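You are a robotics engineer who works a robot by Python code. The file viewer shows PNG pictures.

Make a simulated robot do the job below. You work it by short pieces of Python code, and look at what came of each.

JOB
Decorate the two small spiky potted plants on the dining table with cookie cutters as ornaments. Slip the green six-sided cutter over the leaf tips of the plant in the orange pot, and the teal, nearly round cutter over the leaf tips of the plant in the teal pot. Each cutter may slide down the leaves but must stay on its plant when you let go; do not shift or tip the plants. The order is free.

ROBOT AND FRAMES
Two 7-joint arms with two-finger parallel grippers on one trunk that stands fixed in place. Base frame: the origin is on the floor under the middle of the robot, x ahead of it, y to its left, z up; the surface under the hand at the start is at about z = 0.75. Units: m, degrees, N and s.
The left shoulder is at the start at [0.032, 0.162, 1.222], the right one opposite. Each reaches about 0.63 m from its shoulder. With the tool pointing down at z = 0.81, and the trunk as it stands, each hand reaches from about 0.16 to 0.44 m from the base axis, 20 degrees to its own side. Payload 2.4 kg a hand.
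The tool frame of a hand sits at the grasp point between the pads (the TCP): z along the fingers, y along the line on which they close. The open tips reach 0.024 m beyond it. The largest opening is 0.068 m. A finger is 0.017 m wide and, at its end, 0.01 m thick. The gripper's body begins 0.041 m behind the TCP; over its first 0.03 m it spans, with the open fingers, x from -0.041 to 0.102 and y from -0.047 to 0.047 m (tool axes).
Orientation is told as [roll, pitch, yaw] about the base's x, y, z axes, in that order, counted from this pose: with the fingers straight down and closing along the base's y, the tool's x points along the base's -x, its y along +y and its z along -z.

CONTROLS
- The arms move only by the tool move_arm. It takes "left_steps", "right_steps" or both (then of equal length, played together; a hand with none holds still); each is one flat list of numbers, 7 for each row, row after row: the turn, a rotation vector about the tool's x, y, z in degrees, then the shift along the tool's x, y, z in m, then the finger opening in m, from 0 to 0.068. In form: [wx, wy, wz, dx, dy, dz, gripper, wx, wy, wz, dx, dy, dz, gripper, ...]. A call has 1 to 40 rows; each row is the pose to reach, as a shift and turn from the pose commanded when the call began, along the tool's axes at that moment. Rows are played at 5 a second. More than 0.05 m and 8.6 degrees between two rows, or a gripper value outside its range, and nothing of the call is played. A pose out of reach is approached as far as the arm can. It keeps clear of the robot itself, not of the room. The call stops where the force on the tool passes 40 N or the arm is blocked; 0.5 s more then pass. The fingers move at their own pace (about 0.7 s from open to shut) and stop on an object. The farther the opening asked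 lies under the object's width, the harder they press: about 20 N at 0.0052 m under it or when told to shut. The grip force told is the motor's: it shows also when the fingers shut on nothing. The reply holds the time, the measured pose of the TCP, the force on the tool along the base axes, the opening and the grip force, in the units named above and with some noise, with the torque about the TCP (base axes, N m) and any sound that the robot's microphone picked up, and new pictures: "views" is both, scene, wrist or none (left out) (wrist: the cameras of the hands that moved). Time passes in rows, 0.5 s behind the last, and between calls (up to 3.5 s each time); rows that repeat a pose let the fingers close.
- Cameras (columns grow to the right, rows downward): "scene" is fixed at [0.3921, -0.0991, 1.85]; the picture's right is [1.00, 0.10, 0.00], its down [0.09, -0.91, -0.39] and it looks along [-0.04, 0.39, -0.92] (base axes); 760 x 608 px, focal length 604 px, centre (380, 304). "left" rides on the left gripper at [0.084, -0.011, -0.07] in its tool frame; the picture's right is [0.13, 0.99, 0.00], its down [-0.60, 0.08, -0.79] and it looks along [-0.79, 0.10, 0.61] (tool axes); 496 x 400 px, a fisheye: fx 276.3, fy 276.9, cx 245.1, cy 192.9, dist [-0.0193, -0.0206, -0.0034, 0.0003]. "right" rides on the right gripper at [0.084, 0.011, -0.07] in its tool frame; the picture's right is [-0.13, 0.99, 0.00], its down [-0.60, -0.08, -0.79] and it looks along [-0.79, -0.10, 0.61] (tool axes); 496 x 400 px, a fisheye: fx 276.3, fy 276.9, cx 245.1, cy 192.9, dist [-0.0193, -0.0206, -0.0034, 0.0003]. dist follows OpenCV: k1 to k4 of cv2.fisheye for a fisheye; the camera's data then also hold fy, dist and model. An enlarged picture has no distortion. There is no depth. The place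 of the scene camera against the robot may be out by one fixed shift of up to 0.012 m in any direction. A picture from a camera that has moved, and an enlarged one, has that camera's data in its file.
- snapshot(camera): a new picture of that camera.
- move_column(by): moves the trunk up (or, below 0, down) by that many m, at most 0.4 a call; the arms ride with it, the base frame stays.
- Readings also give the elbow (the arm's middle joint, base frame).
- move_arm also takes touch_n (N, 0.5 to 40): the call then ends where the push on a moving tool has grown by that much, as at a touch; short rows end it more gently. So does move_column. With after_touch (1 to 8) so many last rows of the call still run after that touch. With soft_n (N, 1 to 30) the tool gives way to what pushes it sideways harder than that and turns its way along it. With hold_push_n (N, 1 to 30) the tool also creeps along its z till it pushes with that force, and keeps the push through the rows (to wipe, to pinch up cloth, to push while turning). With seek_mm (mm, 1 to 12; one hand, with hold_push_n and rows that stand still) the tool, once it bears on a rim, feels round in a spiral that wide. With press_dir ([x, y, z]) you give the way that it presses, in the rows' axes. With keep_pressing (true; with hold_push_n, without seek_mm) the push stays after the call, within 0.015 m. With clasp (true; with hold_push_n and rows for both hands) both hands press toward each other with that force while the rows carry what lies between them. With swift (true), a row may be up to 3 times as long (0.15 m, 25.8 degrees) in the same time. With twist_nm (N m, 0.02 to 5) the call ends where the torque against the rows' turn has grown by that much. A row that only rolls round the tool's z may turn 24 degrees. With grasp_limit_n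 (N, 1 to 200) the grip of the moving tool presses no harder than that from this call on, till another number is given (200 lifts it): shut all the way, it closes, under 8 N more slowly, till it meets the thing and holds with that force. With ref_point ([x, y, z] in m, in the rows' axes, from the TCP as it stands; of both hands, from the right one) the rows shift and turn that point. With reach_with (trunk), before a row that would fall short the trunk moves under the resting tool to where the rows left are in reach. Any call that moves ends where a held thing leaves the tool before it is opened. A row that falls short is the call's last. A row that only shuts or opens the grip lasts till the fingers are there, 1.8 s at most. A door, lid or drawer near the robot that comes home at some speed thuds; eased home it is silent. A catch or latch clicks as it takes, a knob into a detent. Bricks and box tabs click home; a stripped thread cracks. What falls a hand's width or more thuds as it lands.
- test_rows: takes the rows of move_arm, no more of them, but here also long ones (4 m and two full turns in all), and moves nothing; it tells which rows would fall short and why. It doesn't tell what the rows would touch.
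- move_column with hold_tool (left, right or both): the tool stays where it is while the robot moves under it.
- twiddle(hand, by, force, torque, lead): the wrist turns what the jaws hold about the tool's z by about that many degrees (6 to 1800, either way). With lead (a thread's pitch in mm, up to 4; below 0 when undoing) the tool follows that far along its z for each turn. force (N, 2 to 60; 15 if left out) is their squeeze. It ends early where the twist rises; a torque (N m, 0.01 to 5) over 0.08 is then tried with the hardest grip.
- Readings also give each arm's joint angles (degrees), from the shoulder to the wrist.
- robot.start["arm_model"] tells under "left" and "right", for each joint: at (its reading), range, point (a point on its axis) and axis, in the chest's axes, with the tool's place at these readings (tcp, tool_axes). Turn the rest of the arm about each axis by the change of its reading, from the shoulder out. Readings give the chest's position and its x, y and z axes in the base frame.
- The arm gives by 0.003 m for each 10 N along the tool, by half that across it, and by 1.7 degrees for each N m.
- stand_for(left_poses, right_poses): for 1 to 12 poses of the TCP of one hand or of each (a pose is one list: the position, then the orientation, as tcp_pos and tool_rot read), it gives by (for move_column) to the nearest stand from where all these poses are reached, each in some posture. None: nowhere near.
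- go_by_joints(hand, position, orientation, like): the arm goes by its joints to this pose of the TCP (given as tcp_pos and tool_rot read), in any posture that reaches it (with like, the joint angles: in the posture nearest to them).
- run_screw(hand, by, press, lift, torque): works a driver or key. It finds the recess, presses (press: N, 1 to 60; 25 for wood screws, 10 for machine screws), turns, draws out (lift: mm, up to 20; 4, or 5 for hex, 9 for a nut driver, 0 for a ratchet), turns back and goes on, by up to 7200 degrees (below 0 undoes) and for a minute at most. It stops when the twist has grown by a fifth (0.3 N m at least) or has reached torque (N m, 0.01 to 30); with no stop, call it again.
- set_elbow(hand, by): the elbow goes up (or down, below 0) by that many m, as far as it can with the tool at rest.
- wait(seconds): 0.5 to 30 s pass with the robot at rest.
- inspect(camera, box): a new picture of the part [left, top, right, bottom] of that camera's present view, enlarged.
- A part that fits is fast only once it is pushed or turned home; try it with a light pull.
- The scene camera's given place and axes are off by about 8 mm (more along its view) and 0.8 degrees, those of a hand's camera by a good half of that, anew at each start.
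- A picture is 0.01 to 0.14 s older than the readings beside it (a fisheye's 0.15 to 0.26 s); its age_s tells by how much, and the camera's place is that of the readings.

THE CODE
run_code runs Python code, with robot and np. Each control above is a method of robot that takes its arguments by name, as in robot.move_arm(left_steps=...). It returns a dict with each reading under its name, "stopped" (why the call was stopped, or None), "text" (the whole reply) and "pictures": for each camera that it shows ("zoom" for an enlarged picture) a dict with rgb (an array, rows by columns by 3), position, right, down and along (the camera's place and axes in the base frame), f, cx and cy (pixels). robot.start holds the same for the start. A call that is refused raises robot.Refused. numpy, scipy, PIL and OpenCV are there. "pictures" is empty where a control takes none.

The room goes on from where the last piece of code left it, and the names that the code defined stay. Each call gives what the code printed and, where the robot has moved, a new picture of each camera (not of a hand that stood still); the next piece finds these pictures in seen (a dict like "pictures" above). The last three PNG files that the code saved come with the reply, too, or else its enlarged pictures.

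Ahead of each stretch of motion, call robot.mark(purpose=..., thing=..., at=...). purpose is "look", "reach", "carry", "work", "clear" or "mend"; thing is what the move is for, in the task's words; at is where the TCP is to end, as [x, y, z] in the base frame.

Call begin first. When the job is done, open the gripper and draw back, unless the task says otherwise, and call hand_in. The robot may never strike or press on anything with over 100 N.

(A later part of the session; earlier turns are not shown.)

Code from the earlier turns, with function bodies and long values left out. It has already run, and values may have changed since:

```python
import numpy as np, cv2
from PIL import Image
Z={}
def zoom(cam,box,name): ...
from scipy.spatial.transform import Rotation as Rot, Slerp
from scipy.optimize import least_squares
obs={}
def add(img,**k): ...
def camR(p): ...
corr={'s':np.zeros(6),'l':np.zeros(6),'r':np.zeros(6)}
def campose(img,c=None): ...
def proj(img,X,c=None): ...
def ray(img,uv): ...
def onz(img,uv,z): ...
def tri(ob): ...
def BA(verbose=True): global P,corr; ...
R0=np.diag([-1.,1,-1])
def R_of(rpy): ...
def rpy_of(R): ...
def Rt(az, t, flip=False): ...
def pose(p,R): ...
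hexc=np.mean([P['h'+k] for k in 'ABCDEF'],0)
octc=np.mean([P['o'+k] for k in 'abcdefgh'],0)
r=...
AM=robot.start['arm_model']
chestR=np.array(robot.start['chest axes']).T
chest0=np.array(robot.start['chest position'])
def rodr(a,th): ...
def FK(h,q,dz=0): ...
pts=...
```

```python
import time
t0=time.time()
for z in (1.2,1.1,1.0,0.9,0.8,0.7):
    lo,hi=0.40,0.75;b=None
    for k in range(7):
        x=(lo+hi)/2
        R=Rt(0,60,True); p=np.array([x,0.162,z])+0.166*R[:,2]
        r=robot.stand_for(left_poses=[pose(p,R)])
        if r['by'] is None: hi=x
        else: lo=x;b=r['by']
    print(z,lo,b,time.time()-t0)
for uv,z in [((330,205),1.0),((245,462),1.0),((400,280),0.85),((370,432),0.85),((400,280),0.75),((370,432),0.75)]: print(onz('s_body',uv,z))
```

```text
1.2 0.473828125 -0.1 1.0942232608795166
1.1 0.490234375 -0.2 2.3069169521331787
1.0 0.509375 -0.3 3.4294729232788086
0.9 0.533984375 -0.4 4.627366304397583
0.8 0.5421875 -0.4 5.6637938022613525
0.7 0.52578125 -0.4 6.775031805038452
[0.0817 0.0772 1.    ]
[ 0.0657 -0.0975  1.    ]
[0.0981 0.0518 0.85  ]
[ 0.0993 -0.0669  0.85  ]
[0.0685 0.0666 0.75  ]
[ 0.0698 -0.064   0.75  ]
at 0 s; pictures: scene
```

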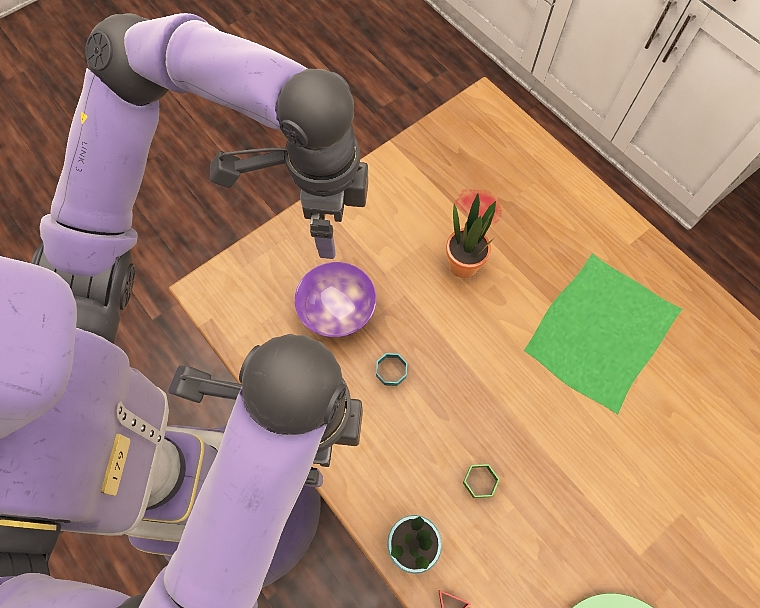

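```python
chestR_start=chestR.copy(); chest_start=chest0.copy()
def setchest(r):
    global chestR,chest0
    chestR=np.array(r['chest axes']).T; chest0=np.array(r['chest position'])
chestR=Rot.from_euler('y',3.5,degrees=True).as_matrix()@chestR_start; chest0=chest_start+[0.029,0,-0.2]
def IK(h,p,R,q0,iters=100):
    q=np.array(q0,float); rg=AM[h]['rg']
    for i in range(iters):
        pp,RR,pts,axs=FK(h,q)
        e=np.r_[p-pp,0.2*Rot.from_matrix(R@RR.T).as_rotvec()]
        if np.linalg.norm(e)<1e-4: break
        J=np.vstack([np.cross(axs,pp-pts).T,0.2*axs.T])
        dq=J.T@np.linalg.solve(J@J.T+1e-5*np.eye(6),e); dq*=min(1,0.3/np.abs(dq).max())
        q=np.clip(q+np.degrees(dq),rg[:,0]+1,rg[:,1]-1)
    return q,np.linalg.norm(e)
def sols(h,p,R,n=60):
    rng=np.random.default_rng(0); rg=AM[h]['rg']; S=[]
    for i in range(n):
        q,e=IK(h,np.array(p),R,rng.uniform(rg[:,0],rg[:,1]))
        if e<2e-4 and all(np.abs(q-s).max()>18 for s in S): S.append(q)
    S.sort(key=lambda q:(q[5]>0,q[2]))
    for q in S: print('  ',np.round(q),'elbow',FK(h,q)[2][3],'margin',round(np.minimum(q-rg[:,0],rg[:,1]-q).min()))
for h,nm,p,az in [('right','oct',[.386,.228,.76],47.3),('right','te',[.446,-.073,.95],25),('left','hex',[.558,.046,.76],8.6),('left','or',[.51,.462,1.01],35)]:
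    print(h,nm); sols(h,p,Rt(az,50,True))
```

```text
right oct
   [  89.  -21. -124.   68.   32.  -35.  -91.] elbow [ 0.2726 -0.0557  0.9788] margin 2
   [  72.  -15. -101.   68.   25.  -44. -117.] elbow [ 0.2646 -0.0775  0.9241] margin 8
   [  53.  -15.  -76.   68.   14.  -51. -142.] elbow [ 0.2285 -0.0762  0.8706] margin 8
   [  37.  -22.  -55.   68.    2.  -54. -165.] elbow [ 0.1824 -0.0531  0.8437] margin 1
   [  80.  -17. -111.   68. -151.   41.   74.] elbow [ 0.2713 -0.0705  0.948 ] margin 6
   [  58.  -14.  -83.   68. -163.   50.   44.] elbow [ 0.2396 -0.0789  0.8823] margin 1
right te
   [ 146.   33. -143.  120.   54.  -28.  -93.] elbow [ 0.2118 -0.2786  1.1676] margin 4
   [  77.   44.  -58.  120.   52.  -77. -136.] elbow [ 0.2427 -0.3129  0.9725] margin 24
   [  49.    9.  -15.  120.   27. -107. -171.] elbow [ 0.2415 -0.193   0.8641] margin 1
   [  47.  -22.    6.  120.   -3. -114.  154.] elbow [ 0.2254 -0.0752  0.8678] margin 1
   [-35. 146.  39. 120.  55. -29. -95.] elbow [ 0.2129 -0.2827  1.1631] margin 1
   [ 149.   30. -146.  120. -129.   25.   92.] elbow [ 0.2096 -0.27    1.1761] margin 1
   [ 135.   42. -127.  120. -121.   39.   73.] elbow [ 0.221  -0.3068  1.1275] margin 20
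   [ 116.   48. -105.  120. -121.   52.   62.] elbow [ 0.2305 -0.3244  1.0749] margin 24
   [  61.   31.  -36.  120. -136.   91.   31.] elbow [ 0.2456 -0.2744  0.9141] margin 24
   [  47.   -2.   -8.  120. -163.  111.   -3.] elbow [ 0.237  -0.1502  0.8566] margin 1
   [ -35.  146.   39.  120. -125.   29.   85.] elbow [ 0.213  -0.2826  1.163 ] margin 1
left hex
   [  99.   -3. -146.   61.   52.  -40.  -65.] elbow [0.2998 0.1343 1.0095] margin 1
   [  87.    7. -116.   61.   36.  -52.  -82.] elbow [0.2962 0.1695 0.9697] margin 30
   [ 77.  10. -95.  61.  24. -58. -95.] elbow [0.2861 0.1793 0.9367] margin 33
   [  60.    7.  -61.   61.    4.  -62. -116.] elbow [0.2609 0.1674 0.8863] margin 30
   [  43.  -22.    1.   61.  -36.  -52. -157.] elbow [0.2149 0.0729 0.858 ] margin 1
   [  98.   -2. -144.   61. -129.   41.  114.] elbow [0.3001 0.1379 1.007 ] margin 3
   [  80.   10. -103.   61. -152.   56.   90.] elbow [0.2902 0.1773 0.9484] margin 12
   [  70.   10.  -83.   61. -163.   60.   78.] elbow [0.2783 0.1789 0.9181] margin 1
   [ 44. -14. -13.  61. 152.  56.  32.] elbow [0.2219 0.0979 0.8531] margin 9
left or
   [ 140.   53. -145.   60.   88.  -46. -137.] elbow [0.188  0.3449 1.1117] margin 2
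   [  83.   52.  -31.   60.   33.  -79. -157.] elbow [0.2197 0.3422 1.0043] margin 15
   [  77.   39.   -3.   60.   11.  -84. -171.] elbow [0.2454 0.3122 0.9833] margin 1
   [ -33.  142.    1.   60.  122.  -30. -144.] elbow [0.2004 0.3102 1.1488] margin 5
   [ 81.  23.  26.  60. -17. -83. 171.] elbow [0.2753 0.2658 0.9854] margin 1
   [ -42.  125.   39.   60.   86.  -48. -137.] elbow [0.1876 0.3474 1.1069] margin 22
   [ 91.  11.  51.  60. -41. -75. 157.] elbow [0.2924 0.2278 1.0138] margin 15
   [104.   4.  76.  60. -64. -63. 146.] elbow [0.2947 0.2057 1.0575] margin 26
   [ -65.  119.   85.   60.   63.  -63. -142.] elbow [0.1924 0.3593 1.062 ] margin 1
   [121.   5. 105.  60. -91. -45. 141.] elbow [0.2792 0.2063 1.1116] margin 28
   [ 139.   17.  143.   60. -148.  -24.  162.] elbow [0.2395 0.2471 1.1573] margin 4
   [ 140.   53. -145.   60.  -91.   46.   43.] elbow [0.188  0.3447 1.1121] margin 2
   [ 106.   61.  -80.   60. -123.   67.   35.] elbow [0.1963 0.359  1.0486] margin 41
   [  78.   43.  -10.   60. -163.   83.   13.] elbow [0.238  0.3217 0.9872] margin 1
   [-33. 146.  -7.  60. -45.  26.  29.] elbow [0.2065 0.2983 1.155 ] margin 1
   [ 81.  23.  26.  60. 163.  83.  -9.] elbow [0.2754 0.2657 0.9855] margin 1
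   [-37. 130.  26.  60. -85.  42.  43.] elbow [0.1894 0.3384 1.1218] margin 17
   [-45. 123.  47.  60. -99.  51.  42.] elbow [0.1875 0.3514 1.098 ] margin 21
   [ -65.  119.   85.   60. -117.   63.   38.] elbow [0.1924 0.3593 1.062 ] margin 1
   [124.   6. 111.  60.  83.  41. -38.] elbow [0.2741 0.21   1.1214] margin 29
at 0 s; pictures: none, as the robot has not moved
```

```python
LP=[pose([.558,.046,.755],Rt(8.6,50,True)),pose([.51,.462,1.015],Rt(35,50,True)),pose([.51,.462,.95],Rt(35,50,True))]
RP=[pose([.386,.228,.755],Rt(47.3,50,True)),pose([.446,-.073,.97],Rt(25,50,True))]
print(robot.stand_for(left_poses=LP,right_poses=RP)['text'])
print(robot.stand_for(left_poses=LP)['text'],robot.stand_for(right_poses=RP)['text'])
for p in LP: print(robot.stand_for(left_poses=[p])['text'])
for p in RP: print(robot.stand_for(right_poses=[p])['text'])
q0=np.array(robot.start['left_joint angles'])
q1,e=IK('left',np.array([.52,.06,.88]),Rt(8.6,50,True),[87,7,-100,61,36,-52,-82]); print(q1,e)
p0=FK('left',q0)[0];p1=FK('left',q1)[0];u=(p1-p0)/np.linalg.norm(p1-p0)
for s in np.linspace(0,1,11):
    p,R,pts,_=FK('left',q0+(q1-q0)*s); print(round(s,1),p,R[:,2],pts[3],round(np.linalg.norm(np.cross(p-p0,u)),3))
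```

```text
by: -0.2
by: -0.2 by: -0.3
by: -0.3
by: -0.1
by: -0.2
by: -0.3
by: 0.0
[ 100.1748   23.266  -102.9605   92.5508   41.6424  -72.8093  -89.1622] 8.144407727490482e-05
0.0 [0.3302 0.2513 1.0429] [-0.0569 -0.0001 -0.9983] [0.1379 0.3355 1.1682] 0.0
0.1 [0.3248 0.323  1.0239] [ 0.0439 -0.0231 -0.9987] [0.1042 0.3658 1.1408] 0.065
0.2 [0.3172 0.3729 0.984 ] [ 0.1014 -0.0544 -0.9933] [0.0833 0.3875 1.1014] 0.126
0.3 [0.3188 0.394  0.9307] [ 0.1274 -0.0931 -0.9874] [0.0789 0.3993 1.0563] 0.178
0.4 [0.3352 0.3854 0.8761] [ 0.1358 -0.1262 -0.9826] [0.092  0.4005 1.0127] 0.214
0.5 [0.365  0.351  0.8323] [ 0.1439 -0.1365 -0.9801] [0.1202 0.3914 0.9778] 0.225
0.6 [0.4026 0.2987 0.8067] [ 0.1737 -0.1117 -0.9784] [0.1587 0.3726 0.9568] 0.211
0.7 [0.4409 0.2369 0.8016] [ 0.2483 -0.0524 -0.9672] [0.2013 0.3455 0.9527] 0.175
0.8 [0.4748 0.1733 0.8149] [ 0.3808  0.0246 -0.9243] [0.2411 0.3119 0.9654] 0.123
0.9 [0.5014 0.1133 0.8424] [ 0.5623  0.0906 -0.8219] [0.2723 0.2738 0.9925] 0.063
1.0 [0.52 0.06 0.88] [ 0.7575  0.1145 -0.6427] [0.2907 0.2331 1.0297] 0.0
at 0 s; pictures: scene
```

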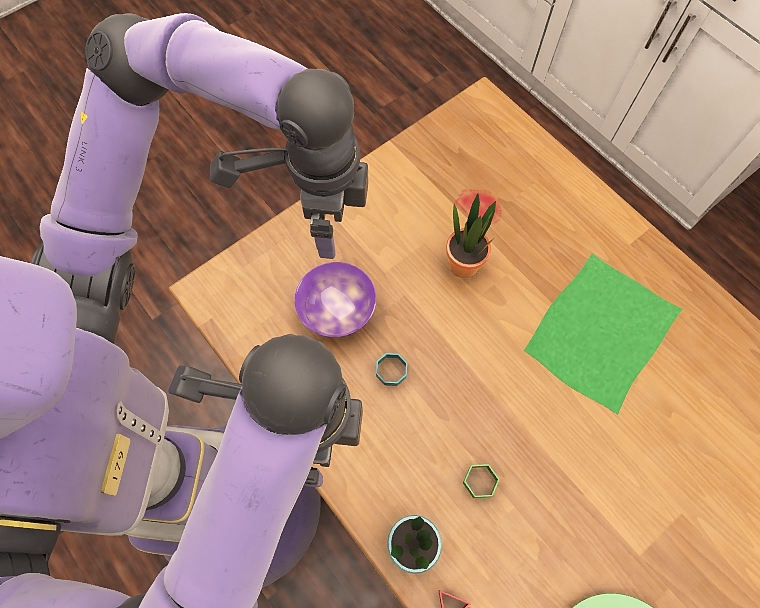

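```python
robot.mark(purpose='reach',thing='teal, nearly round cutter',at=[0.33,0.01,1.065])
r=robot.move_column(by=-0.22); print(r['text']); last=r; setchest(r)
```

```text
time: 3.3
left_tcp_pos: [0.305, 0.2522, 1.0395]
left_tool_rot: [-0.1, 0.1, 0.1]
left_force: [0.6, 0.5, 0.8]
left_ft_torque: [0.01, -0.01, 0.0]
left_gripper_width: 0.0679
left_gripper_force: 0.1
left_joint angles: [3.2, 128.2, 31.2, 103.2, 132.4, -98.8, 29.9]
left_elbow: [0.1035, 0.3402, 1.1546]
right_tcp_pos: [0.3257, 0.0111, 1.0668]
right_tool_rot: [-0.1, 0.1, 0.1]
right_force: [-0.1, -0.5, -0.4]
right_ft_torque: [0.0, -0.02, -0.01]
right_gripper_width: 0.068
right_gripper_force: 0.0
right_joint angles: [130.5, 10.0, -73.0, 79.0, -62.0, 115.2, -100.0]
right_elbow: [0.266, -0.1796, 1.129]
trunk travel left (down, up): [-0.215, 0.634]
chest position: [0.0481, 0.0029, 1.0028]
chest axes: [[0.9843, -0.0003, -0.1765], [0.0, 1.0, -0.0016], [0.1765, 0.0016, 0.9843]]
at 3 s; pictures: scene, right, left
```

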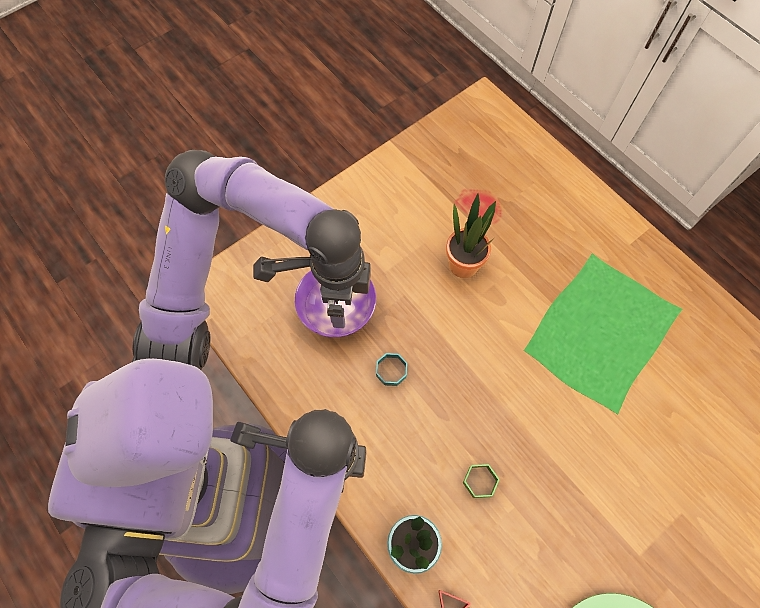

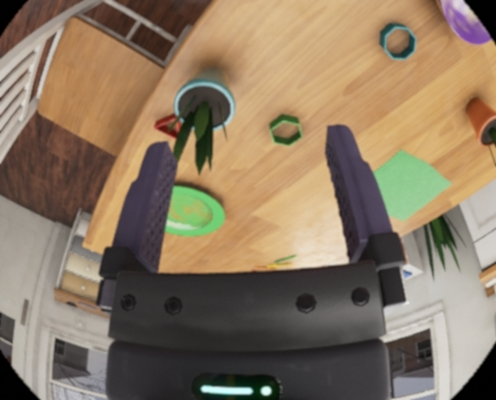

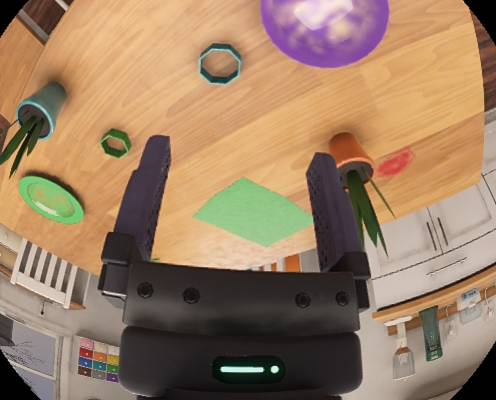

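```python
def zoom(cam,box,name):
    r=robot.inspect(camera=cam,box=box)
    p=r['pictures']['zoom']; Z[name]=p
    Image.fromarray(p['rgb']).save(name+'.png')
    h,w=p['rgb'].shape[:2]
    print(name,p['f'],{n:np.round(proj(name,X)).astype(int).tolist() for n,X in P.items() if 0<proj(name,X)[0]<w and 0<proj(name,X)[1]<h})
zoom('left',[190,35,250,92],'l_oct2')
zoom('right',[370,15,426,68],'r_oct2')
zoom('right',[165,70,245,180],'r_te2')
```

```text
l_oct2 1785.4 {'oa': [422, 240], 'ob': [412, 354], 'oc': [329, 421], 'od': [220, 412], 'oe': [138, 327], 'of': [134, 209], 'og': [220, 126], 'oh': [346, 139], 'ogb': [228, 82]}
r_oct2 1057.9 {'oa': [327, 225], 'ob': [292, 314], 'oc': [214, 383], 'od': [138, 397], 'oe': [98, 351], 'of': [122, 265], 'og': [202, 184], 'oh': [290, 166], 'ogb': [174, 165]}
r_te2 1106.1 {'L1': [361, 323], 'L5': [113, 275], 'L7': [140, 397], 'L6': [148, 439], 'L2': [296, 440], 'L3': [250, 453], 'L4': [240, 316]}
at 3 s; pictures: l_oct2.png, r_oct2.png, r_te2.png
```

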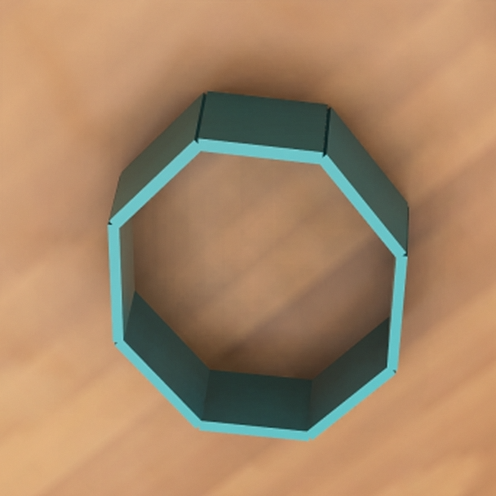

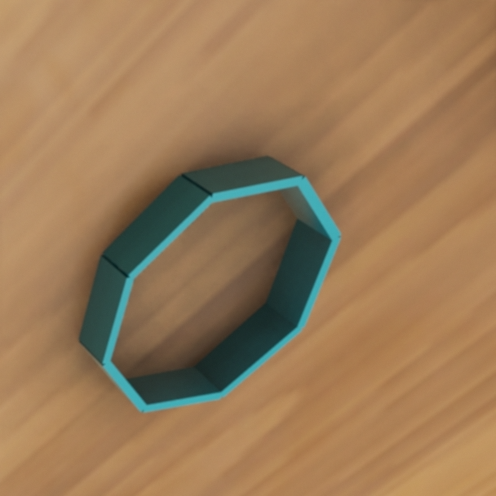

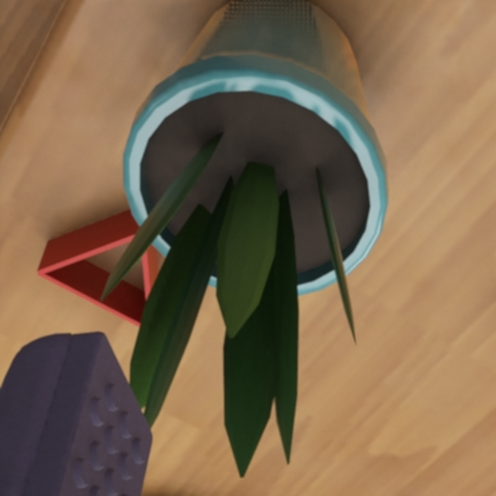

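```python
zoom('left',[93,122,138,165],'l_hex2')
zoom('right',[261,107,311,154],'r_hex2')
zoom('left',[320,145,410,262],'l_or2')
```

```text
l_hex2 1850.3 {'hA': [354, 225], 'hB': [397, 313], 'hC': [323, 354], 'hD': [203, 313], 'hE': [146, 224], 'hF': [223, 176], 'hFb': [250, 123], 'hAb': [376, 173]}
r_hex2 1850.3 {'hA': [344, 189], 'hB': [357, 278], 'hC': [269, 340], 'hD': [164, 320], 'hE': [139, 235], 'hF': [229, 164], 'hFb': [223, 115], 'hAb': [337, 140]}
l_or2 994.8 {'T1': [376, 296], 'T2': [350, 460], 'T3': [286, 408], 'T4': [230, 441], 'T5': [217, 478], 'T6': [251, 304], 'T7': [123, 362]}
at 3 s; pictures: l_hex2.png, r_hex2.png, l_or2.png
```

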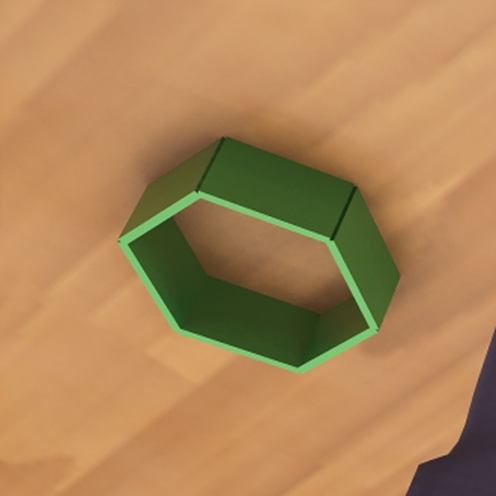

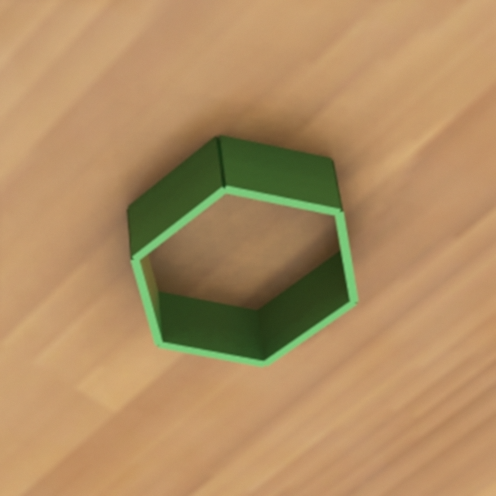

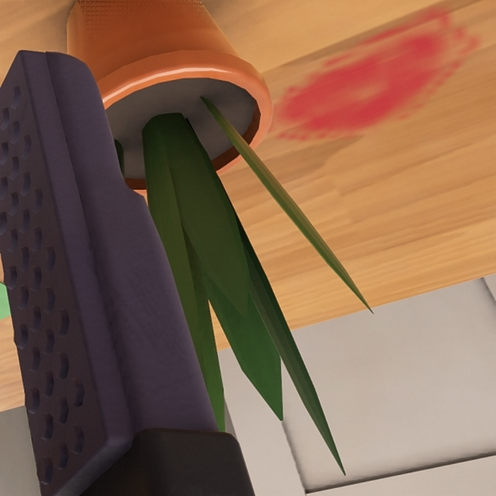

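```python
add('l_oct2',og=(198,144),oh=(324,158),oa=(402,256),ob=(394,369),oc=(310,435),od=(201,426),oe=(118,341),of=(113,224),ogb=(206,95))
add('r_oct2',og=(212,197),oh=(301,180),oa=(337,238),ob=(301,328),oc=(221,397),od=(143,409),oe=(106,363),of=(129,277),ogb=(184,176))
add('r_te2',L1=(356,344),L2=(288,464),L3=(242,478),L4=(230,338),L5=(102,299))
add('l_hex2',hF=(198,193),hA=(332,241),hB=(376,329),hC=(300,371),hD=(179,331),hE=(122,241),hFb=(224,139),hAb=(355,188))
add('r_hex2',hF=(225,188),hA=(341,212),hB=(354,301),hC=(265,363),hD=(160,345),hE=(134,260),hFb=(218,138),hAb=(332,161))
add('l_or2',T1=(373,313),T2=(345,476),T3=(282,422))
del obs['L6']['s_te']; add('r_te',L6=(167,413))
BA()
zoom('right',[125,110,205,190],'r_f1')
zoom('right',[305,105,385,185],'r_f2')
zoom('left',[125,110,205,190],'l_f1')
zoom('left',[285,130,365,210],'l_f2')
Image.fromarray(np.vstack([np.hstack([Z['r_f1']['rgb'],Z['r_f2']['rgb']]),np.hstack([Z['l_f1']['rgb'],Z['l_f2']['rgb']])])).point(lambda v:255*(v/255)**.6).save('fing.png')
import os
for n in ['r_f1','r_f2','l_f1','l_f2']:
    os.remove(n+'.png')
    h='right' if n[0]=='r' else 'left'; s=-1 if n[-1]=='1' else 1
    print(n,[proj(n,np.array(last[h+'_tcp_pos'])+R_of(last[h+'_tool_rot'])@[x,s*0.034,0.024]) for x in (0.0085,-0.0085)])
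```

```text
{'s': (array([ 0.0014, -0.0052,  0.0185]), array([-0.8779,  0.3586,  0.0095])), 'l': (array([ 0.0011,  0.0005, -0.0052]), array([-0.0698, -0.231 , -0.9262])), 'r': (array([-0.0017,  0.0009,  0.0036]), array([-0.1503, -0.7763, -0.1162]))}
hA [0.5416 0.0656 0.7726] {'s_hex': [1.3, -0.2], 'r_hex': [0.1, -0.6], 'l_hex': [0.1, 0.1], 'l_hex2': [-0.0, 0.3], 'r_hex2': [-0.3, 0.0]}
hB [0.5705 0.0695 0.7723] {'s_hex': [-0.3, 3.2], 'r_hex': [0.5, -0.6], 'l_hex': [0.2, 0.4], 'l_hex2': [-0.0, 0.2], 'r_hex2': [-0.2, 0.1]}
hC [0.5886 0.0469 0.7727] {'s_hex': [-1.0, -0.4], 'r_hex': [-0.1, -0.7], 'l_hex': [-0.7, 0.1], 'l_hex2': [0.8, 0.1], 'r_hex2': [-0.3, 0.5]}
hD [0.5782 0.0199 0.773 ] {'s_hex': [-0.7, -0.4], 'r_hex': [0.9, -0.2], 'l_hex': [-0.7, 0.3], 'l_hex2': [0.4, 0.3], 'r_hex2': [-0.8, -0.3]}
hE [0.5489 0.0152 0.7732] {'s_hex': [-1.9, -0.4], 'r_hex': [-0.3, 1.1], 'l_hex': [0.5, -0.3], 'l_hex2': [-0.2, 0.8], 'r_hex2': [-0.1, -1.2]}
hF [0.5306 0.0381 0.7731] {'s_hex': [-0.7, 1.4], 'r_hex': [0.4, -0.3], 'l_hex': [-0.3, 0.1], 'l_hex2': [0.2, 0.0], 'r_hex2': [-0.2, 0.2]}
hFb [0.53   0.0379 0.7542] {'s_hex': [-4.7, 3.9], 'r_hex': [-0.5, 0.1], 'l_hex': [-0.5, -0.0], 'l_hex2': [0.8, 0.9], 'r_hex2': [0.3, -0.5]}
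hAb [0.5409 0.0656 0.7538] {'r_hex': [-0.7, 0.2], 'l_hex': [0.3, -0.5], 'l_hex2': [-0.0, 0.2], 'r_hex2': [0.4, 0.0]}
oa [0.378  0.2524 0.77  ] {'s_oct': [0.6, 1.1], 'l_oct': [-0.5, 0.1], 'l_oct2': [0.3, 0.0], 'r_oct2': [0.1, -0.2]}
ob [0.4003 0.2534 0.7698] {'s_oct': [0.7, 0.4], 'l_oct': [0.3, -0.1], 'l_oct2': [-0.2, 0.5], 'r_oct2': [-0.1, -0.7]}
oc [0.4169 0.238  0.7698] {'s_oct': [1.7, 0.4], 'l_oct': [-0.1, -0.6], 'l_oct2': [0.1, 1.3], 'r_oct2': [-0.4, -1.5]}
od [0.4179 0.2157 0.7698] {'s_oct': [1.9, 0.0], 'l_oct': [0.3, -0.8], 'l_oct2': [-0.2, 0.1], 'r_oct2': [0.1, 0.5]}
oe [0.4021 0.199  0.7706] {'s_oct': [-0.7, -1.6], 'l_oct': [1.1, -0.8], 'l_oct2': [-0.5, 0.6], 'r_oct2': [-0.6, -0.1]}
of [0.3798 0.1981 0.7702] {'s_oct': [1.5, 0.2], 'l_oct': [0.8, 0.1], 'l_oct2': [-0.6, -0.1], 'r_oct2': [0.1, -0.1]}
og [0.3632 0.2135 0.7706] {'s_oct': [1.2, -1.2], 'l_oct': [0.1, 1.3], 'l_oct2': [-0.4, -1.0], 'r_oct2': [0.3, 0.0]}
oh [0.3627 0.2362 0.7697] {'s_oct': [3.3, -1.2], 'l_oct': [-0.6, 1.6], 'l_oct2': [-0.1, -0.9], 'r_oct2': [0.4, -0.5]}
ogb [0.3627 0.2132 0.752 ] {'s_oct': [-1.3, 0.4], 'l_oct': [0.1, -0.2], 'l_oct2': [0.0, 0.9], 'r_oct2': [-0.4, -1.0]}
T1 [0.4711 0.4809 0.9381] {'s_or': [-0.0, 0.6], 'l_or': [-0.2, -0.1], 'r_or': [1.4, 1.3], 'l_or2': [-0.2, -0.5]}
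T2 [0.5064 0.4782 0.9806] {'s_or': [-1.0, 0.4], 'l_or': [0.4, -0.1], 'r_or': [-0.9, 1.3], 'l_or2': [0.3, 0.1]}
T3 [0.5419 0.4885 0.944 ] {'s_or': [-1.1, 0.7], 'l_or': [0.7, 0.3], 'r_or': [-0.9, 0.8], 'l_or2': [0.2, -0.0]}
T4 [0.534  0.4554 0.9634] {'s_or': [0.1, -0.2], 'l_or': [-0.2, -0.7], 'r_or': [0.4, 1.3]}
T5 [0.5108 0.4309 0.9884] {'s_or': [-0.1, -1.4], 'l_or': [-0.4, -0.7], 'r_or': [-0.0, 0.9]}
T6 [0.4954 0.4524 0.9286] {'s_or': [-0.1, -1.2], 'l_or': [-0.4, -0.7], 'r_or': [-0.0, 0.9]}
T7 [0.5444 0.4264 0.9281] {'s_or': [0.3, -0.5], 'l_or': [-0.3, -0.6], 'r_or': [0.4, 0.8]}
L1 [ 0.4516 -0.033   0.9035] {'s_te': [2.2, 0.2], 'r_te': [1.3, -0.1], 'l_te': [-1.1, -1.3], 'r_te2': [-0.4, 0.1]}
L5 [ 0.4131 -0.0883  0.9215] {'s_te': [-0.2, 0.2], 'r_te': [-0.0, 0.6], 'l_te': [0.0, -1.5], 'r_te2': [0.3, 0.2]}
L7 [ 0.4641 -0.1012  0.9118] {'s_te': [-0.3, -1.4], 'r_te': [-1.1, 0.6], 'l_te': [0.8, -0.6]}
L6 [ 0.4469 -0.0873  0.9452] {'l_te': [-0.0, -0.7], 'r_te': [0.1, 0.4]}
L2 [ 0.4655 -0.0529  0.9334] {'r_te': [-0.0, 0.9], 'l_te': [-0.5, -1.2], 'r_te2': [0.5, -0.3]}
L3 [ 0.4703 -0.0674  0.9327] {'r_te': [0.4, 1.1], 'l_te': [-0.7, -1.1], 'r_te2': [0.1, -0.5]}
L4 [ 0.4319 -0.0613  0.9187] {'r_te': [-0.7, 0.1], 'l_te': [-0.0, -0.5], 'r_te2': [0.8, 0.1]}
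r_f1 1466.4 {'L5': [280, 171], 'L7': [318, 330], 'L6': [326, 386], 'L3': [465, 408], 'L4': [450, 223]}
r_f2 1364.2 {}
l_f1 1466.4 {'hA': [7, 199], 'hB': [42, 269], 'hAb': [25, 157]}
l_f2 1503.2 {}
r_f1 [array([330.3053, 149.7245]), array([396.5573, 301.6445])]
r_f2 [array([167.2952,  99.9267]), array([142.664, 260.552])]
l_f1 [array([303.8303, 109.2323]), array([319.5002, 260.9759])]
l_f2 [array([186.4323,  80.83  ]), array([123.0306, 219.7362])]
at 3 s; pictures: fing.png
```

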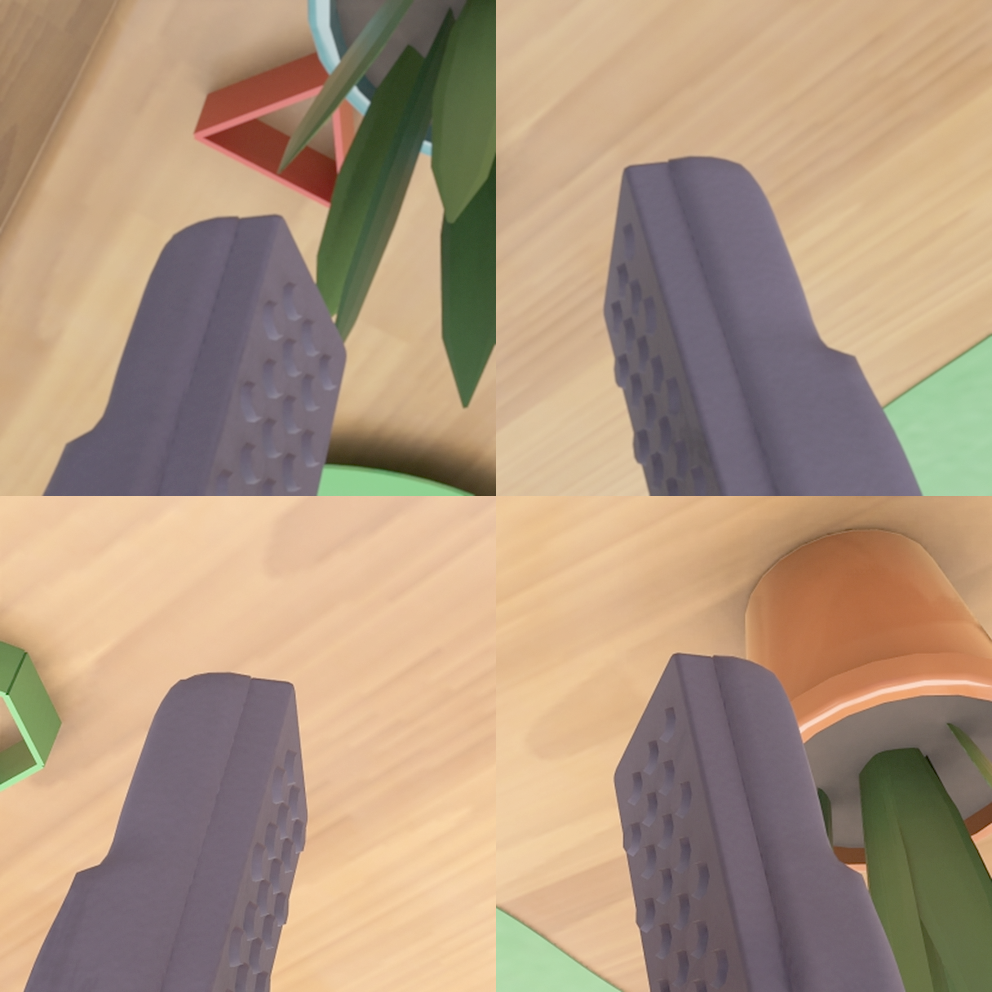

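```python
fobs=[]
for n,uvs in {'r_f1':[(279,214),(346,352)],'r_f2':[(128,167),(108,315)],'l_f1':[(293,186),(307,318)],'l_f2':[(181,157),(118,280)]}.items():
    h='right' if n[0]=='r' else 'left'; s=-1 if n[-1]=='1' else 1
    for sx,uv in zip((1,-1),uvs): fobs.append((n,np.array(last[h+'_tcp_pos']),R_of(last[h+'_tool_rot']),sx,s,np.array(uv)))
for h,n in (('right','r_f1'),('left','l_f1')):
    Rr=R_of(last[h+'_tool_rot']); print(Rr.T@(Z[n]['position']-last[h+'_tcp_pos']),(Rr.T@camR(Z[n])).T)
def BA(verbose=True):
    global corr,P,fing
    names=[n for n in obs if len(obs[n])>1]
    x0=np.concatenate([corr['s'],corr['l'],corr['r']]+[tri(obs[n]) for n in names]+[[0.008,0.034,0.022]])
    def res(x):
        c={'s':x[:6],'l':x[6:12],'r':x[12:18]}; r=[]
        r+=list(x[:3]/0.008)+list(x[3:6]/np.radians(.6))
        for k in (6,12): r+=list(x[k:k+3]/0.003)+list(x[k+3:k+6]/np.radians(.4))
        r+=list((x[-3:]-[0.008,0.034,0.023])/[0.001,0.0005,0.003])
        for j,n in enumerate(names):
            for i,uv in obs[n].items():
                r+=list((proj(i,x[18+3*j:21+3*j],c)-uv)/max(1.5,Z[i]['f']*(0.0006 if i[0]=='s' else 0.002)))
        for n,p,R,sx,s,uv in fobs: r+=list((proj(n,p+R@(x[-3:]*[sx,s,1]),c)-uv)/4)
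        return np.array(r)
    s=least_squares(res,x0,loss='soft_l1',f_scale=2,x_scale=0.01,max_nfev=25); x=s.x
    corr={'s':x[:6],'l':x[6:12],'r':x[12:18]}; fing=x[-3:]
    P={n:x[18+3*j:21+3*j] for j,n in enumerate(names)}
    print({k:(v[:3],np.degrees(v[3:])) for k,v in corr.items()},fing,np.round(s.fun[-16:]*4,1))
    if verbose:
        for n in names: print(n,P[n],round(max(np.abs(proj(i,P[n])-uv).max() for i,uv in obs[n].items()),1))
BA()
hexc=np.mean([P['h'+k] for k in 'ABCDEF'],0); octc=np.mean([P['o'+k] for k in 'abcdefgh'],0)
print(hexc,octc)
print(np.array([ (np.degrees(np.arctan2(*(P['h'+k]-hexc)[[1,0]])),np.linalg.norm(P['h'+k]-hexc)) for k in 'ABCDEF']).T)
print(np.array([ (np.degrees(np.arctan2(*(P['o'+k]-octc)[[1,0]])),np.linalg.norm(P['o'+k]-octc)) for k in 'abcdefgh']).T)
```

```text
[ 0.082   0.0094 -0.0699] [[-0.1314  0.9913 -0.0009]
 [-0.6037 -0.0807 -0.7931]
 [-0.7863 -0.1037  0.6091]]
[ 0.0842 -0.0104 -0.0702] [[ 0.128   0.9918 -0.0003]
 [-0.6042  0.0777 -0.793 ]
 [-0.7865  0.1016  0.6092]]
{'s': (array([ 0.0047, -0.0073,  0.0233]), array([-0.9059,  0.0323, -0.2718])), 'l': (array([ 0.0007, -0.0019, -0.0051]), array([-0.0128,  0.2128, -1.091 ])), 'r': (array([ 0.0017, -0.0007,  0.004 ]), array([-0.0874, -0.6407, -0.3802]))} [0.0078 0.0336 0.0193] [ 1.6  0.5  1.3  0.2  0.7  0.9  0.6 -1.9 -1.9 -2.8 -1.4  1.4 -1.5 -0.1  1.3  0.6]
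hA [0.5396 0.0693 0.7718] 1.3
hB [0.5684 0.0736 0.7714] 1.8
hC [0.5868 0.051  0.7715] 1.2
hD [0.5766 0.024  0.7717] 1.7
hE [0.5476 0.0191 0.772 ] 1.6
hF [0.5289 0.0419 0.7722] 1.3
hFb [0.5286 0.0419 0.7531] 2.6
hAb [0.5391 0.0694 0.7528] 1.0
oa [0.3752 0.2541 0.7702] 1.6
ob [0.3974 0.2552 0.77  ] 2.0
oc [0.4139 0.2401 0.7701] 3.1
od [0.415  0.2179 0.77  ] 1.4
oe [0.3996 0.2012 0.7707] 1.9
of [0.3773 0.2001 0.7706] 1.0
og [0.3607 0.2152 0.771 ] 1.1
oh [0.36   0.2377 0.7702] 2.2
ogb [0.3603 0.215  0.7525] 2.6
T1 [0.4672 0.4828 0.9366] 1.1
T2 [0.5026 0.4804 0.979 ] 1.8
T3 [0.5378 0.491  0.9425] 1.3
T4 [0.5301 0.4579 0.9616] 1.3
T5 [0.5072 0.4331 0.9868] 1.1
T6 [0.4915 0.4546 0.9271] 1.1
T7 [0.5405 0.4289 0.9266] 1.1
L1 [ 0.4508 -0.0293  0.9024] 2.0
L5 [ 0.4131 -0.0848  0.9202] 1.8
L7 [ 0.464  -0.0976  0.9105] 1.6
L6 [ 0.4466 -0.0836  0.944 ] 1.1
L2 [ 0.4649 -0.0489  0.9323] 1.4
L3 [ 0.4699 -0.0634  0.9314] 1.6
L4 [ 0.4313 -0.0575  0.9179] 0.6
[0.558  0.0465 0.7718] [0.3874 0.2277 0.7704]
[[ 128.8429   68.9252    8.889   -50.3716 -110.8884 -171.0442]
 [   0.0293    0.029     0.0292    0.0292    0.0293    0.0294]]
[[ 114.7422   70.0297   25.0071  -19.4768  -65.2651 -110.0845 -154.9489  159.9579]
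 [   0.0291    0.0293    0.0293    0.0293    0.0292    0.0294    0.0295    0.0292]]
at 3 s; pictures: none, as the robot has not moved
```

```python
from scipy.special import comb
cmd={h:[np.array(last[h+'_tcp_pos']),R_of(last[h+'_tool_rot'])] for h in ('left','right')}
cmd['right'][0]=np.array([0.3272,0.011,1.066])
def ease(n,a=0.25):
    t=(np.arange(n)+0.5)/n; v=np.minimum(1,np.minimum(t,1-t)/a); s=np.cumsum(v); return s/s[-1]
def bez(C,s): 
    C=np.array(C,float); m=len(C)-1; return sum(comb(m,i)*s**i*(1-s)**(m-i)*C[i] for i in range(m+1))
def path(h,ctrl,R1,n,a=0.25,rs=lambda s:s,start=None):
    p0,Ra=start or cmd[h]; sl=Slerp([0,1],Rot.from_matrix([Ra,R1]))
    return [(bez([p0]+list(ctrl),s),sl(min(1,max(0,rs(s)))).as_matrix()) for s in ease(n,a)]
def rows(h,W,g):
    p0,Ra=cmd[h]; out=[]; g=np.broadcast_to(g,len(W))
    for (p,R),gg in zip(W,g): out+=list(Rot.from_matrix(Ra.T@R).as_rotvec(degrees=True))+list(Ra.T@(p-p0))+[gg]
    return [float(v) for v in out]
def spheres(h,q):
    p,R,pts,_=FK(h,q); S=[]
    for s in np.linspace(0,1,5): S.append((pts[1]+(pts[3]-pts[1])*s,.05,'upper')); S.append((pts[3]+(pts[5]-pts[3])*s,.042,'fore'))
    for v,rr,nm in [((0,0,-.1),.045,'wrist'),((0,.025,-.055),.025,'palm'),((0,-.025,-.055),.025,'palm'),((.088,0,-.078),.028,'cam'),((0,.039,.012),.012,'fing'),((0,-.039,.012),.012,'fing'),((0,.039,-.02),.012,'fing'),((0,-.039,-.02),.012,'fing')]: S.append((p+R@v,rr,nm))
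    return S
CYL={'teal':(0.449,-0.065,0.047,0.945),'orange':(0.511,0.464,0.048,0.987),'bowl':(0.273,0.348,0.08,0.81),'table':(0.5,0.3,2,0.752)}
def check(h,W,show=4):
    o='left' if h=='right' else 'right'; So=spheres(o,last[o+'_joint angles']); q=np.array(last[h+'_joint angles']); best={}
    pv,Rv=cmd[h]; ms=ma=0
    for k,(p,R) in enumerate(W):
        ms=max(ms,np.linalg.norm(p-pv)); ma=max(ma,np.degrees(Rot.from_matrix(Rv.T@R).magnitude())); pv,Rv=p,R
        q,e=IK(h,p,R,q)
        if k%show==0 or k==len(W)-1: print(k,p,np.round(q),round(e,4),FK(h,q)[2][3])
        for c,rr,nm in spheres(h,q):
            D={'other':min(np.linalg.norm(c-c2)-r2 for c2,r2,_ in So)-rr}
            for n,(x,y,ra,z) in CYL.items(): D[n]=np.hypot(max(0,np.hypot(c[0]-x,c[1]-y)-ra),max(0,c[2]-z))-rr
            for n,d in D.items():
                if d<best.get(n,(9,))[0]: best[n]=(round(float(d),3),nm,k)
    print(best,'step',round(ms,3),round(ma,1))
    print(robot.test_rows(**{h+'_steps':rows(h,W,0.068)})['text'])
def go(h,W,g,**kw):
    global last
    r=robot.move_arm(**{h+'_steps':rows(h,W,g)},**kw); last=r; setchest(r)
    cmd[h]=[W[-1][0].copy(),W[-1][1].copy()]
    print('stopped:',r['stopped']); print('\n'.join(l for l in r['text'].split('\n') if not l.startswith('left' if h=='right' else 'right')))
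    print('err',np.array(r[h+'_tcp_pos'])-cmd[h][0],Rot.from_matrix(R_of(r[h+'_tool_rot'])@cmd[h][1].T).as_rotvec(degrees=True))
    return r
def fw(az): return np.array([np.cos(np.radians(az)),np.sin(np.radians(az)),0])
up=np.array([0,0,1.])
az=47.5; Rg=Rt(az,50,True); g=np.r_[octc[:2],0.777]-0.009*fw(az); pre=g+0.05*up-0.015*fw(az)
W=path('right',[[0.36,0.02,0.95],[0.37,0.12,0.86],pre],Rg,23,a=0.2)
check('right',W,2)
print(robot.test_rows(right_steps=rows('right',W+[(g,Rg)],0.068))['text'])
```

```text
0 [0.3278 0.0112 1.064 ] [ 130.   10.  -75.   78.  -62.  114. -101.] 0.0001 [ 0.2659 -0.177   1.1283]
2 [0.3322 0.0132 1.0478] [128.  12. -76.  81. -62. 110. -95.] 0.0 [ 0.2709 -0.1857  1.1184]
4 [0.3403 0.0206 1.0165] [123.  15. -77.  86. -63. 101. -84.] 0.0 [ 0.2787 -0.1999  1.0991]
6 [0.3481 0.0341 0.9826] [118.  18. -80.  92. -66.  90. -70.] 0.0 [ 0.2849 -0.2113  1.078 ]
8 [0.3546 0.0522 0.951 ] [114.  20. -82.  96. -71.  79. -56.] 0.0 [ 0.2894 -0.2171  1.0587]
10 [0.3599 0.0741 0.9222] [110.  19. -86. 100. -78.  68. -40.] 0.0 [ 0.2932 -0.2165  1.0421]
12 [0.364  0.0991 0.8961] [107.  17. -90. 102. -88.  57. -21.] 0.0 [ 0.297  -0.2083  1.0284]
14 [0.3671 0.1264 0.8732] [ 104.   13.  -94.  103. -102.   50.    3.] 0.0 [ 0.3009 -0.1915  1.0156]
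16 [0.3693 0.1552 0.8537] [ 100.    8.  -96.  101. -120.   49.   29.] 0.0 [ 0.3032 -0.1669  0.9961]
18 [0.3706 0.1843 0.8378] [  93.    0.  -95.   97. -135.   54.   49.] 0.0 [ 0.3    -0.1365  0.9695]
20 [0.3711 0.2036 0.8294] [  89.   -5.  -94.   92. -143.   58.   60.] 0.0 [ 0.2936 -0.1137  0.9525]
22 [0.3712 0.21   0.827 ] [  87.   -7.  -94.   90. -146.   59.   64.] 0.0 [ 0.2907 -0.1056  0.9475]
{'other': (0.046, 'cam', 14), 'teal': (0.059, 'fore', 16), 'orange': (0.214, 'fing', 22), 'bowl': (0.038, 'fing', 22), 'table': (0.055, 'fing', 22)} step 0.019 7.4
every row is in reach
every row is in reach
at 3 s; pictures: scene
```

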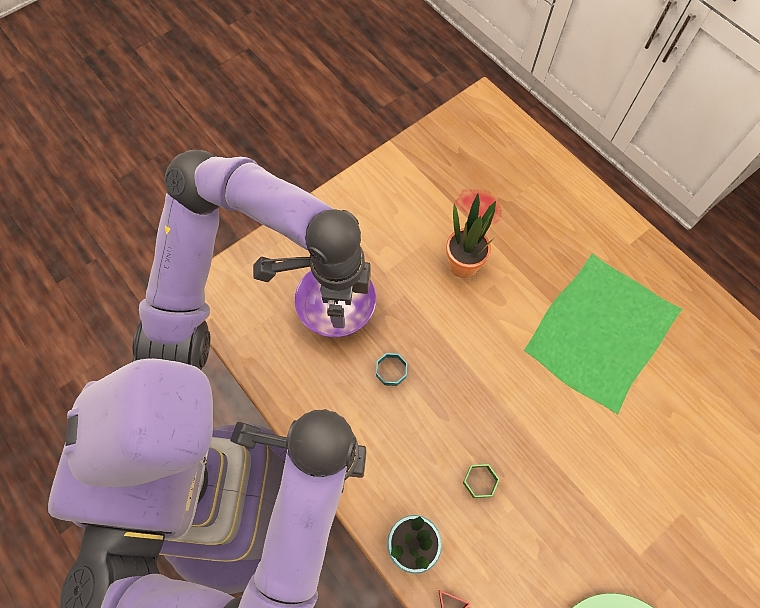

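```python
robot.mark(purpose='reach',thing='teal, nearly round cutter',at=g.tolist())
r=go('right',W,0.068)
zoom('right',[170,40,340,190],'r_oct3')
```

```text
stopped: None
time: 8.7
right_tcp_pos: [0.3706, 0.2077, 0.8279]
right_tool_rot: [0.2, 49.9, -132.1]
right_force: [0.4, 1.0, 0.5]
right_ft_torque: [0.01, -0.02, 0.0]
right_gripper_width: 0.068
right_gripper_force: 0.1
right_joint angles: [93.8, -7.0, -99.0, 92.8, -143.8, 57.1, 70.7]
right_elbow: [0.293, -0.1072, 0.967]
right joints allow a turn about the tool's z of: [140.0, -290.0]
trunk travel left (down, up): [-0.215, 0.634]
chest position: [0.0478, 0.003, 1.0016]
chest axes: [[0.9841, -0.0004, -0.1777], [0.0, 1.0, -0.0024], [0.1777, 0.0023, 0.9841]]
err [-0.0006 -0.0023  0.0009] [-0.1606 -0.0279  0.2469]
r_oct3 683.5 {'oa': [119, 298], 'ob': [177, 225], 'oc': [271, 215], 'od': [344, 275], 'oe': [350, 372], 'of': [287, 445], 'og': [194, 452], 'oh': [125, 391], 'ogb': [203, 453]}
at 9 s; pictures: scene, right, r_oct3.png
```

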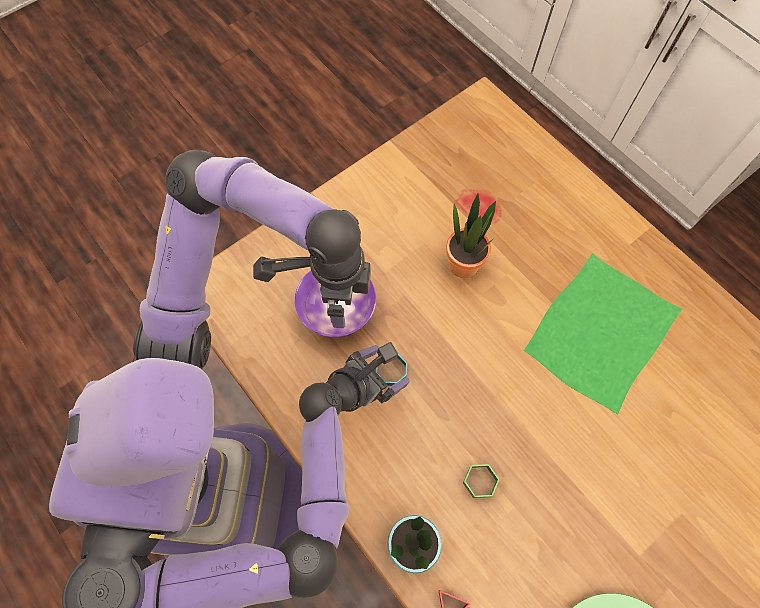

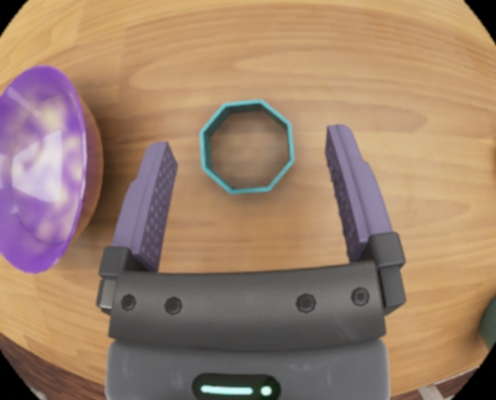

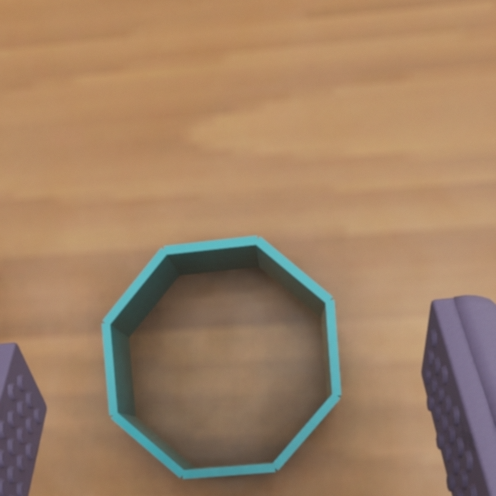

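```python
o3=dict(oa=(106,324),ob=(166,251),oc=(258,241),od=(330,301),oe=(337,396),of=(275,467),og=(184,474),oh=(114,414))
add('r_oct3',**o3)
for z in (0.765,0.77,0.775):
    Q=np.array([onz('r_oct3',uv,z) for uv in o3.values()]); c=Q.mean(0); print(c,np.linalg.norm(Q-c,axis=1).mean(),np.degrees(np.arctan2((Q-c)[:,1],(Q-c)[:,0]))%45)
BA()
for z in (0.765,0.77,0.775):
    Q=np.array([onz('r_oct3',uv,z) for uv in o3.values()]); c=Q.mean(0); print(c,np.linalg.norm(Q-c,axis=1).mean(),np.degrees(np.arctan2((Q-c)[:,1],(Q-c)[:,0]))%45)
Rr=R_of(last['right_tool_rot']); print(Rr.T@(Z['r_oct3']['position']-last['right_tcp_pos']))
for i in range(4):
    s=robot.snapshot(camera='right'); print(s['pictures']['right']['position'],s['pictures']['right']['along'],s.get('right_tcp_pos'))
print(cmd['right'][0]+cmd['right'][1]@[.084,.011,-.07])
```

```text
[0.3813 0.2267 0.765 ] 0.029939330423483047 [25.7296 25.0292 25.2177 25.2353 25.2601 25.397  25.6152 24.7981]
[0.3812 0.2259 0.77  ] 0.029052763772579756 [25.7296 25.0292 25.2177 25.2353 25.2601 25.397  25.6152 24.7981]
[0.3811 0.2251 0.775 ] 0.028166197121676468 [25.7296 25.0292 25.2177 25.2353 25.2601 25.397  25.6152 24.7981]
{'s': (array([ 0.0025, -0.0078,  0.026 ]), array([-0.9315, -0.0672, -0.3696])), 'l': (array([ 0.0005, -0.0042, -0.007 ]), array([ 0.0797,  0.3523, -1.141 ])), 'r': (array([ 0.0015, -0.003 ,  0.0025]), array([ 0.0047, -0.5416, -0.4469]))} [0.0081 0.0347 0.0232] [ 1.8 -0.   1.  -0.1 -0.3  1.7 -0.6 -1.2 -1.  -3.  -1.   1.4 -2.3  0.7  0.3  1.3]
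hA [0.5357 0.0701 0.7713] 1.1
hB [0.5644 0.0744 0.7709] 1.5
hC [0.5828 0.0519 0.7709] 1.1
hD [0.5727 0.025  0.7712] 1.5
hE [0.5437 0.0201 0.7715] 1.5
hF [0.525  0.0427 0.7717] 1.0
hFb [0.5247 0.0427 0.7527] 2.3
hAb [0.5351 0.0702 0.7525] 0.9
oa [0.3709 0.2538 0.771 ] 2.5
ob [0.3933 0.2552 0.7701] 1.7
oc [0.4098 0.2401 0.7701] 2.6
od [0.4109 0.2179 0.77  ] 1.3
oe [0.3957 0.2013 0.7706] 1.9
of [0.3735 0.2002 0.7705] 0.9
og [0.357  0.2152 0.7707] 2.0
oh [0.356  0.2376 0.7706] 2.6
ogb [0.3564 0.215  0.7526] 2.2
T1 [0.4626 0.4823 0.9362] 1.7
T2 [0.498  0.4801 0.9785] 2.8
T3 [0.533  0.4907 0.942 ] 2.1
T4 [0.5253 0.4577 0.9614] 1.4
T5 [0.5025 0.4329 0.9865] 1.1
T6 [0.4868 0.4543 0.9269] 1.1
T7 [0.5358 0.4288 0.9263] 1.1
L1 [ 0.4473 -0.0284  0.902 ] 2.0
L5 [ 0.4098 -0.0839  0.9198] 2.0
L7 [ 0.4607 -0.0966  0.9101] 1.9
L6 [ 0.4433 -0.0826  0.9436] 1.4
L2 [ 0.4615 -0.048   0.9318] 1.4
L3 [ 0.4665 -0.0624  0.9309] 1.6
L4 [ 0.4279 -0.0566  0.9175] 0.8
[0.3834 0.2285 0.765 ] 0.030179798663934103 [25.8072 25.1039 25.3015 25.3135 25.3159 25.4484 25.6879 24.8839]
[0.3833 0.2277 0.77  ] 0.0292931795093769 [25.8072 25.1039 25.3015 25.3135 25.3159 25.4484 25.6879 24.8839]
[0.3832 0.2269 0.775 ] 0.0284065603548197 [25.8072 25.1039 25.3015 25.3135 25.3159 25.4484 25.6879 24.8839]
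[ 0.0834  0.01   -0.0718]
[0.377  0.2003 0.938 ] [-0.1005  0.0394 -0.9941] None
[0.377  0.2003 0.938 ] [-0.1005  0.0394 -0.9941] None
[0.377  0.2003 0.938 ] [-0.1005  0.0394 -0.9941] None
[0.377  0.2003 0.938 ] [-0.1005  0.0394 -0.9941] None
[0.3795 0.2028 0.9363]
at 9 s; pictures: none, as the robot has not moved
```

```python
CAM={'right':np.array([.084,.011,-.07]),'left':np.array([.084,-.011,-.07])}
cmd['right'][0]=Z['r_oct3']['position']-cmd['right'][1]@CAM['right']
octc=np.array([0.3833,0.2277,0.7705])
g=np.r_[octc[:2],0.7775]-0.0105*fw(az)
W=path('right',[g+0.02*up,g],Rg,7,a=0.35)
robot.mark(purpose='reach',thing='teal, nearly round cutter',at=g.tolist())
r=go('right',W+[W[-1]],[0.068]*7+[0.04],grasp_limit_n=14)
zoom('right',[150,60,350,260],'r_oct4')
zoom('left',[170,15,270,110],'l_oct4')
```

```text
stopped: None
time: 11.4
right_tcp_pos: [0.3772, 0.2214, 0.7766]
right_tool_rot: [-0.2, 50.0, -132.6]
right_force: [-0.3, 0.1, -0.1]
right_ft_torque: [0.0, 0.04, -0.01]
right_gripper_width: 0.0551
right_gripper_force: 13.6
right_joint angles: [85.6, -11.1, -102.9, 81.5, -150.4, 50.5, 70.2]
right_elbow: [0.2833, -0.0905, 0.937]
right joints allow a turn about the tool's z of: [130.0, -280.0]
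trunk travel left (down, up): [-0.215, 0.634]
chest position: [0.0478, 0.0031, 1.0016]
chest axes: [[0.9841, -0.0004, -0.1777], [0.0, 1.0, -0.0025], [0.1777, 0.0025, 0.9841]]
err [ 0.001   0.0014 -0.0009] [0.0869 0.0947 0.0532]
r_oct4 592.4 {'oa': [83, 237], 'ob': [156, 145], 'oc': [272, 133], 'od': [363, 209], 'oe': [372, 330], 'of': [293, 419], 'og': [178, 425], 'oh': [93, 349], 'ogb': [193, 412]}
l_oct4 1036.3 {'oa': [345, 284], 'ob': [340, 350], 'oc': [292, 388], 'od': [228, 382], 'oe': [180, 333], 'of': [177, 265], 'og': [226, 218], 'oh': [299, 226], 'ogb': [231, 191]}
at 11 s; pictures: scene, right, r_oct4.png, l_oct4.png
```

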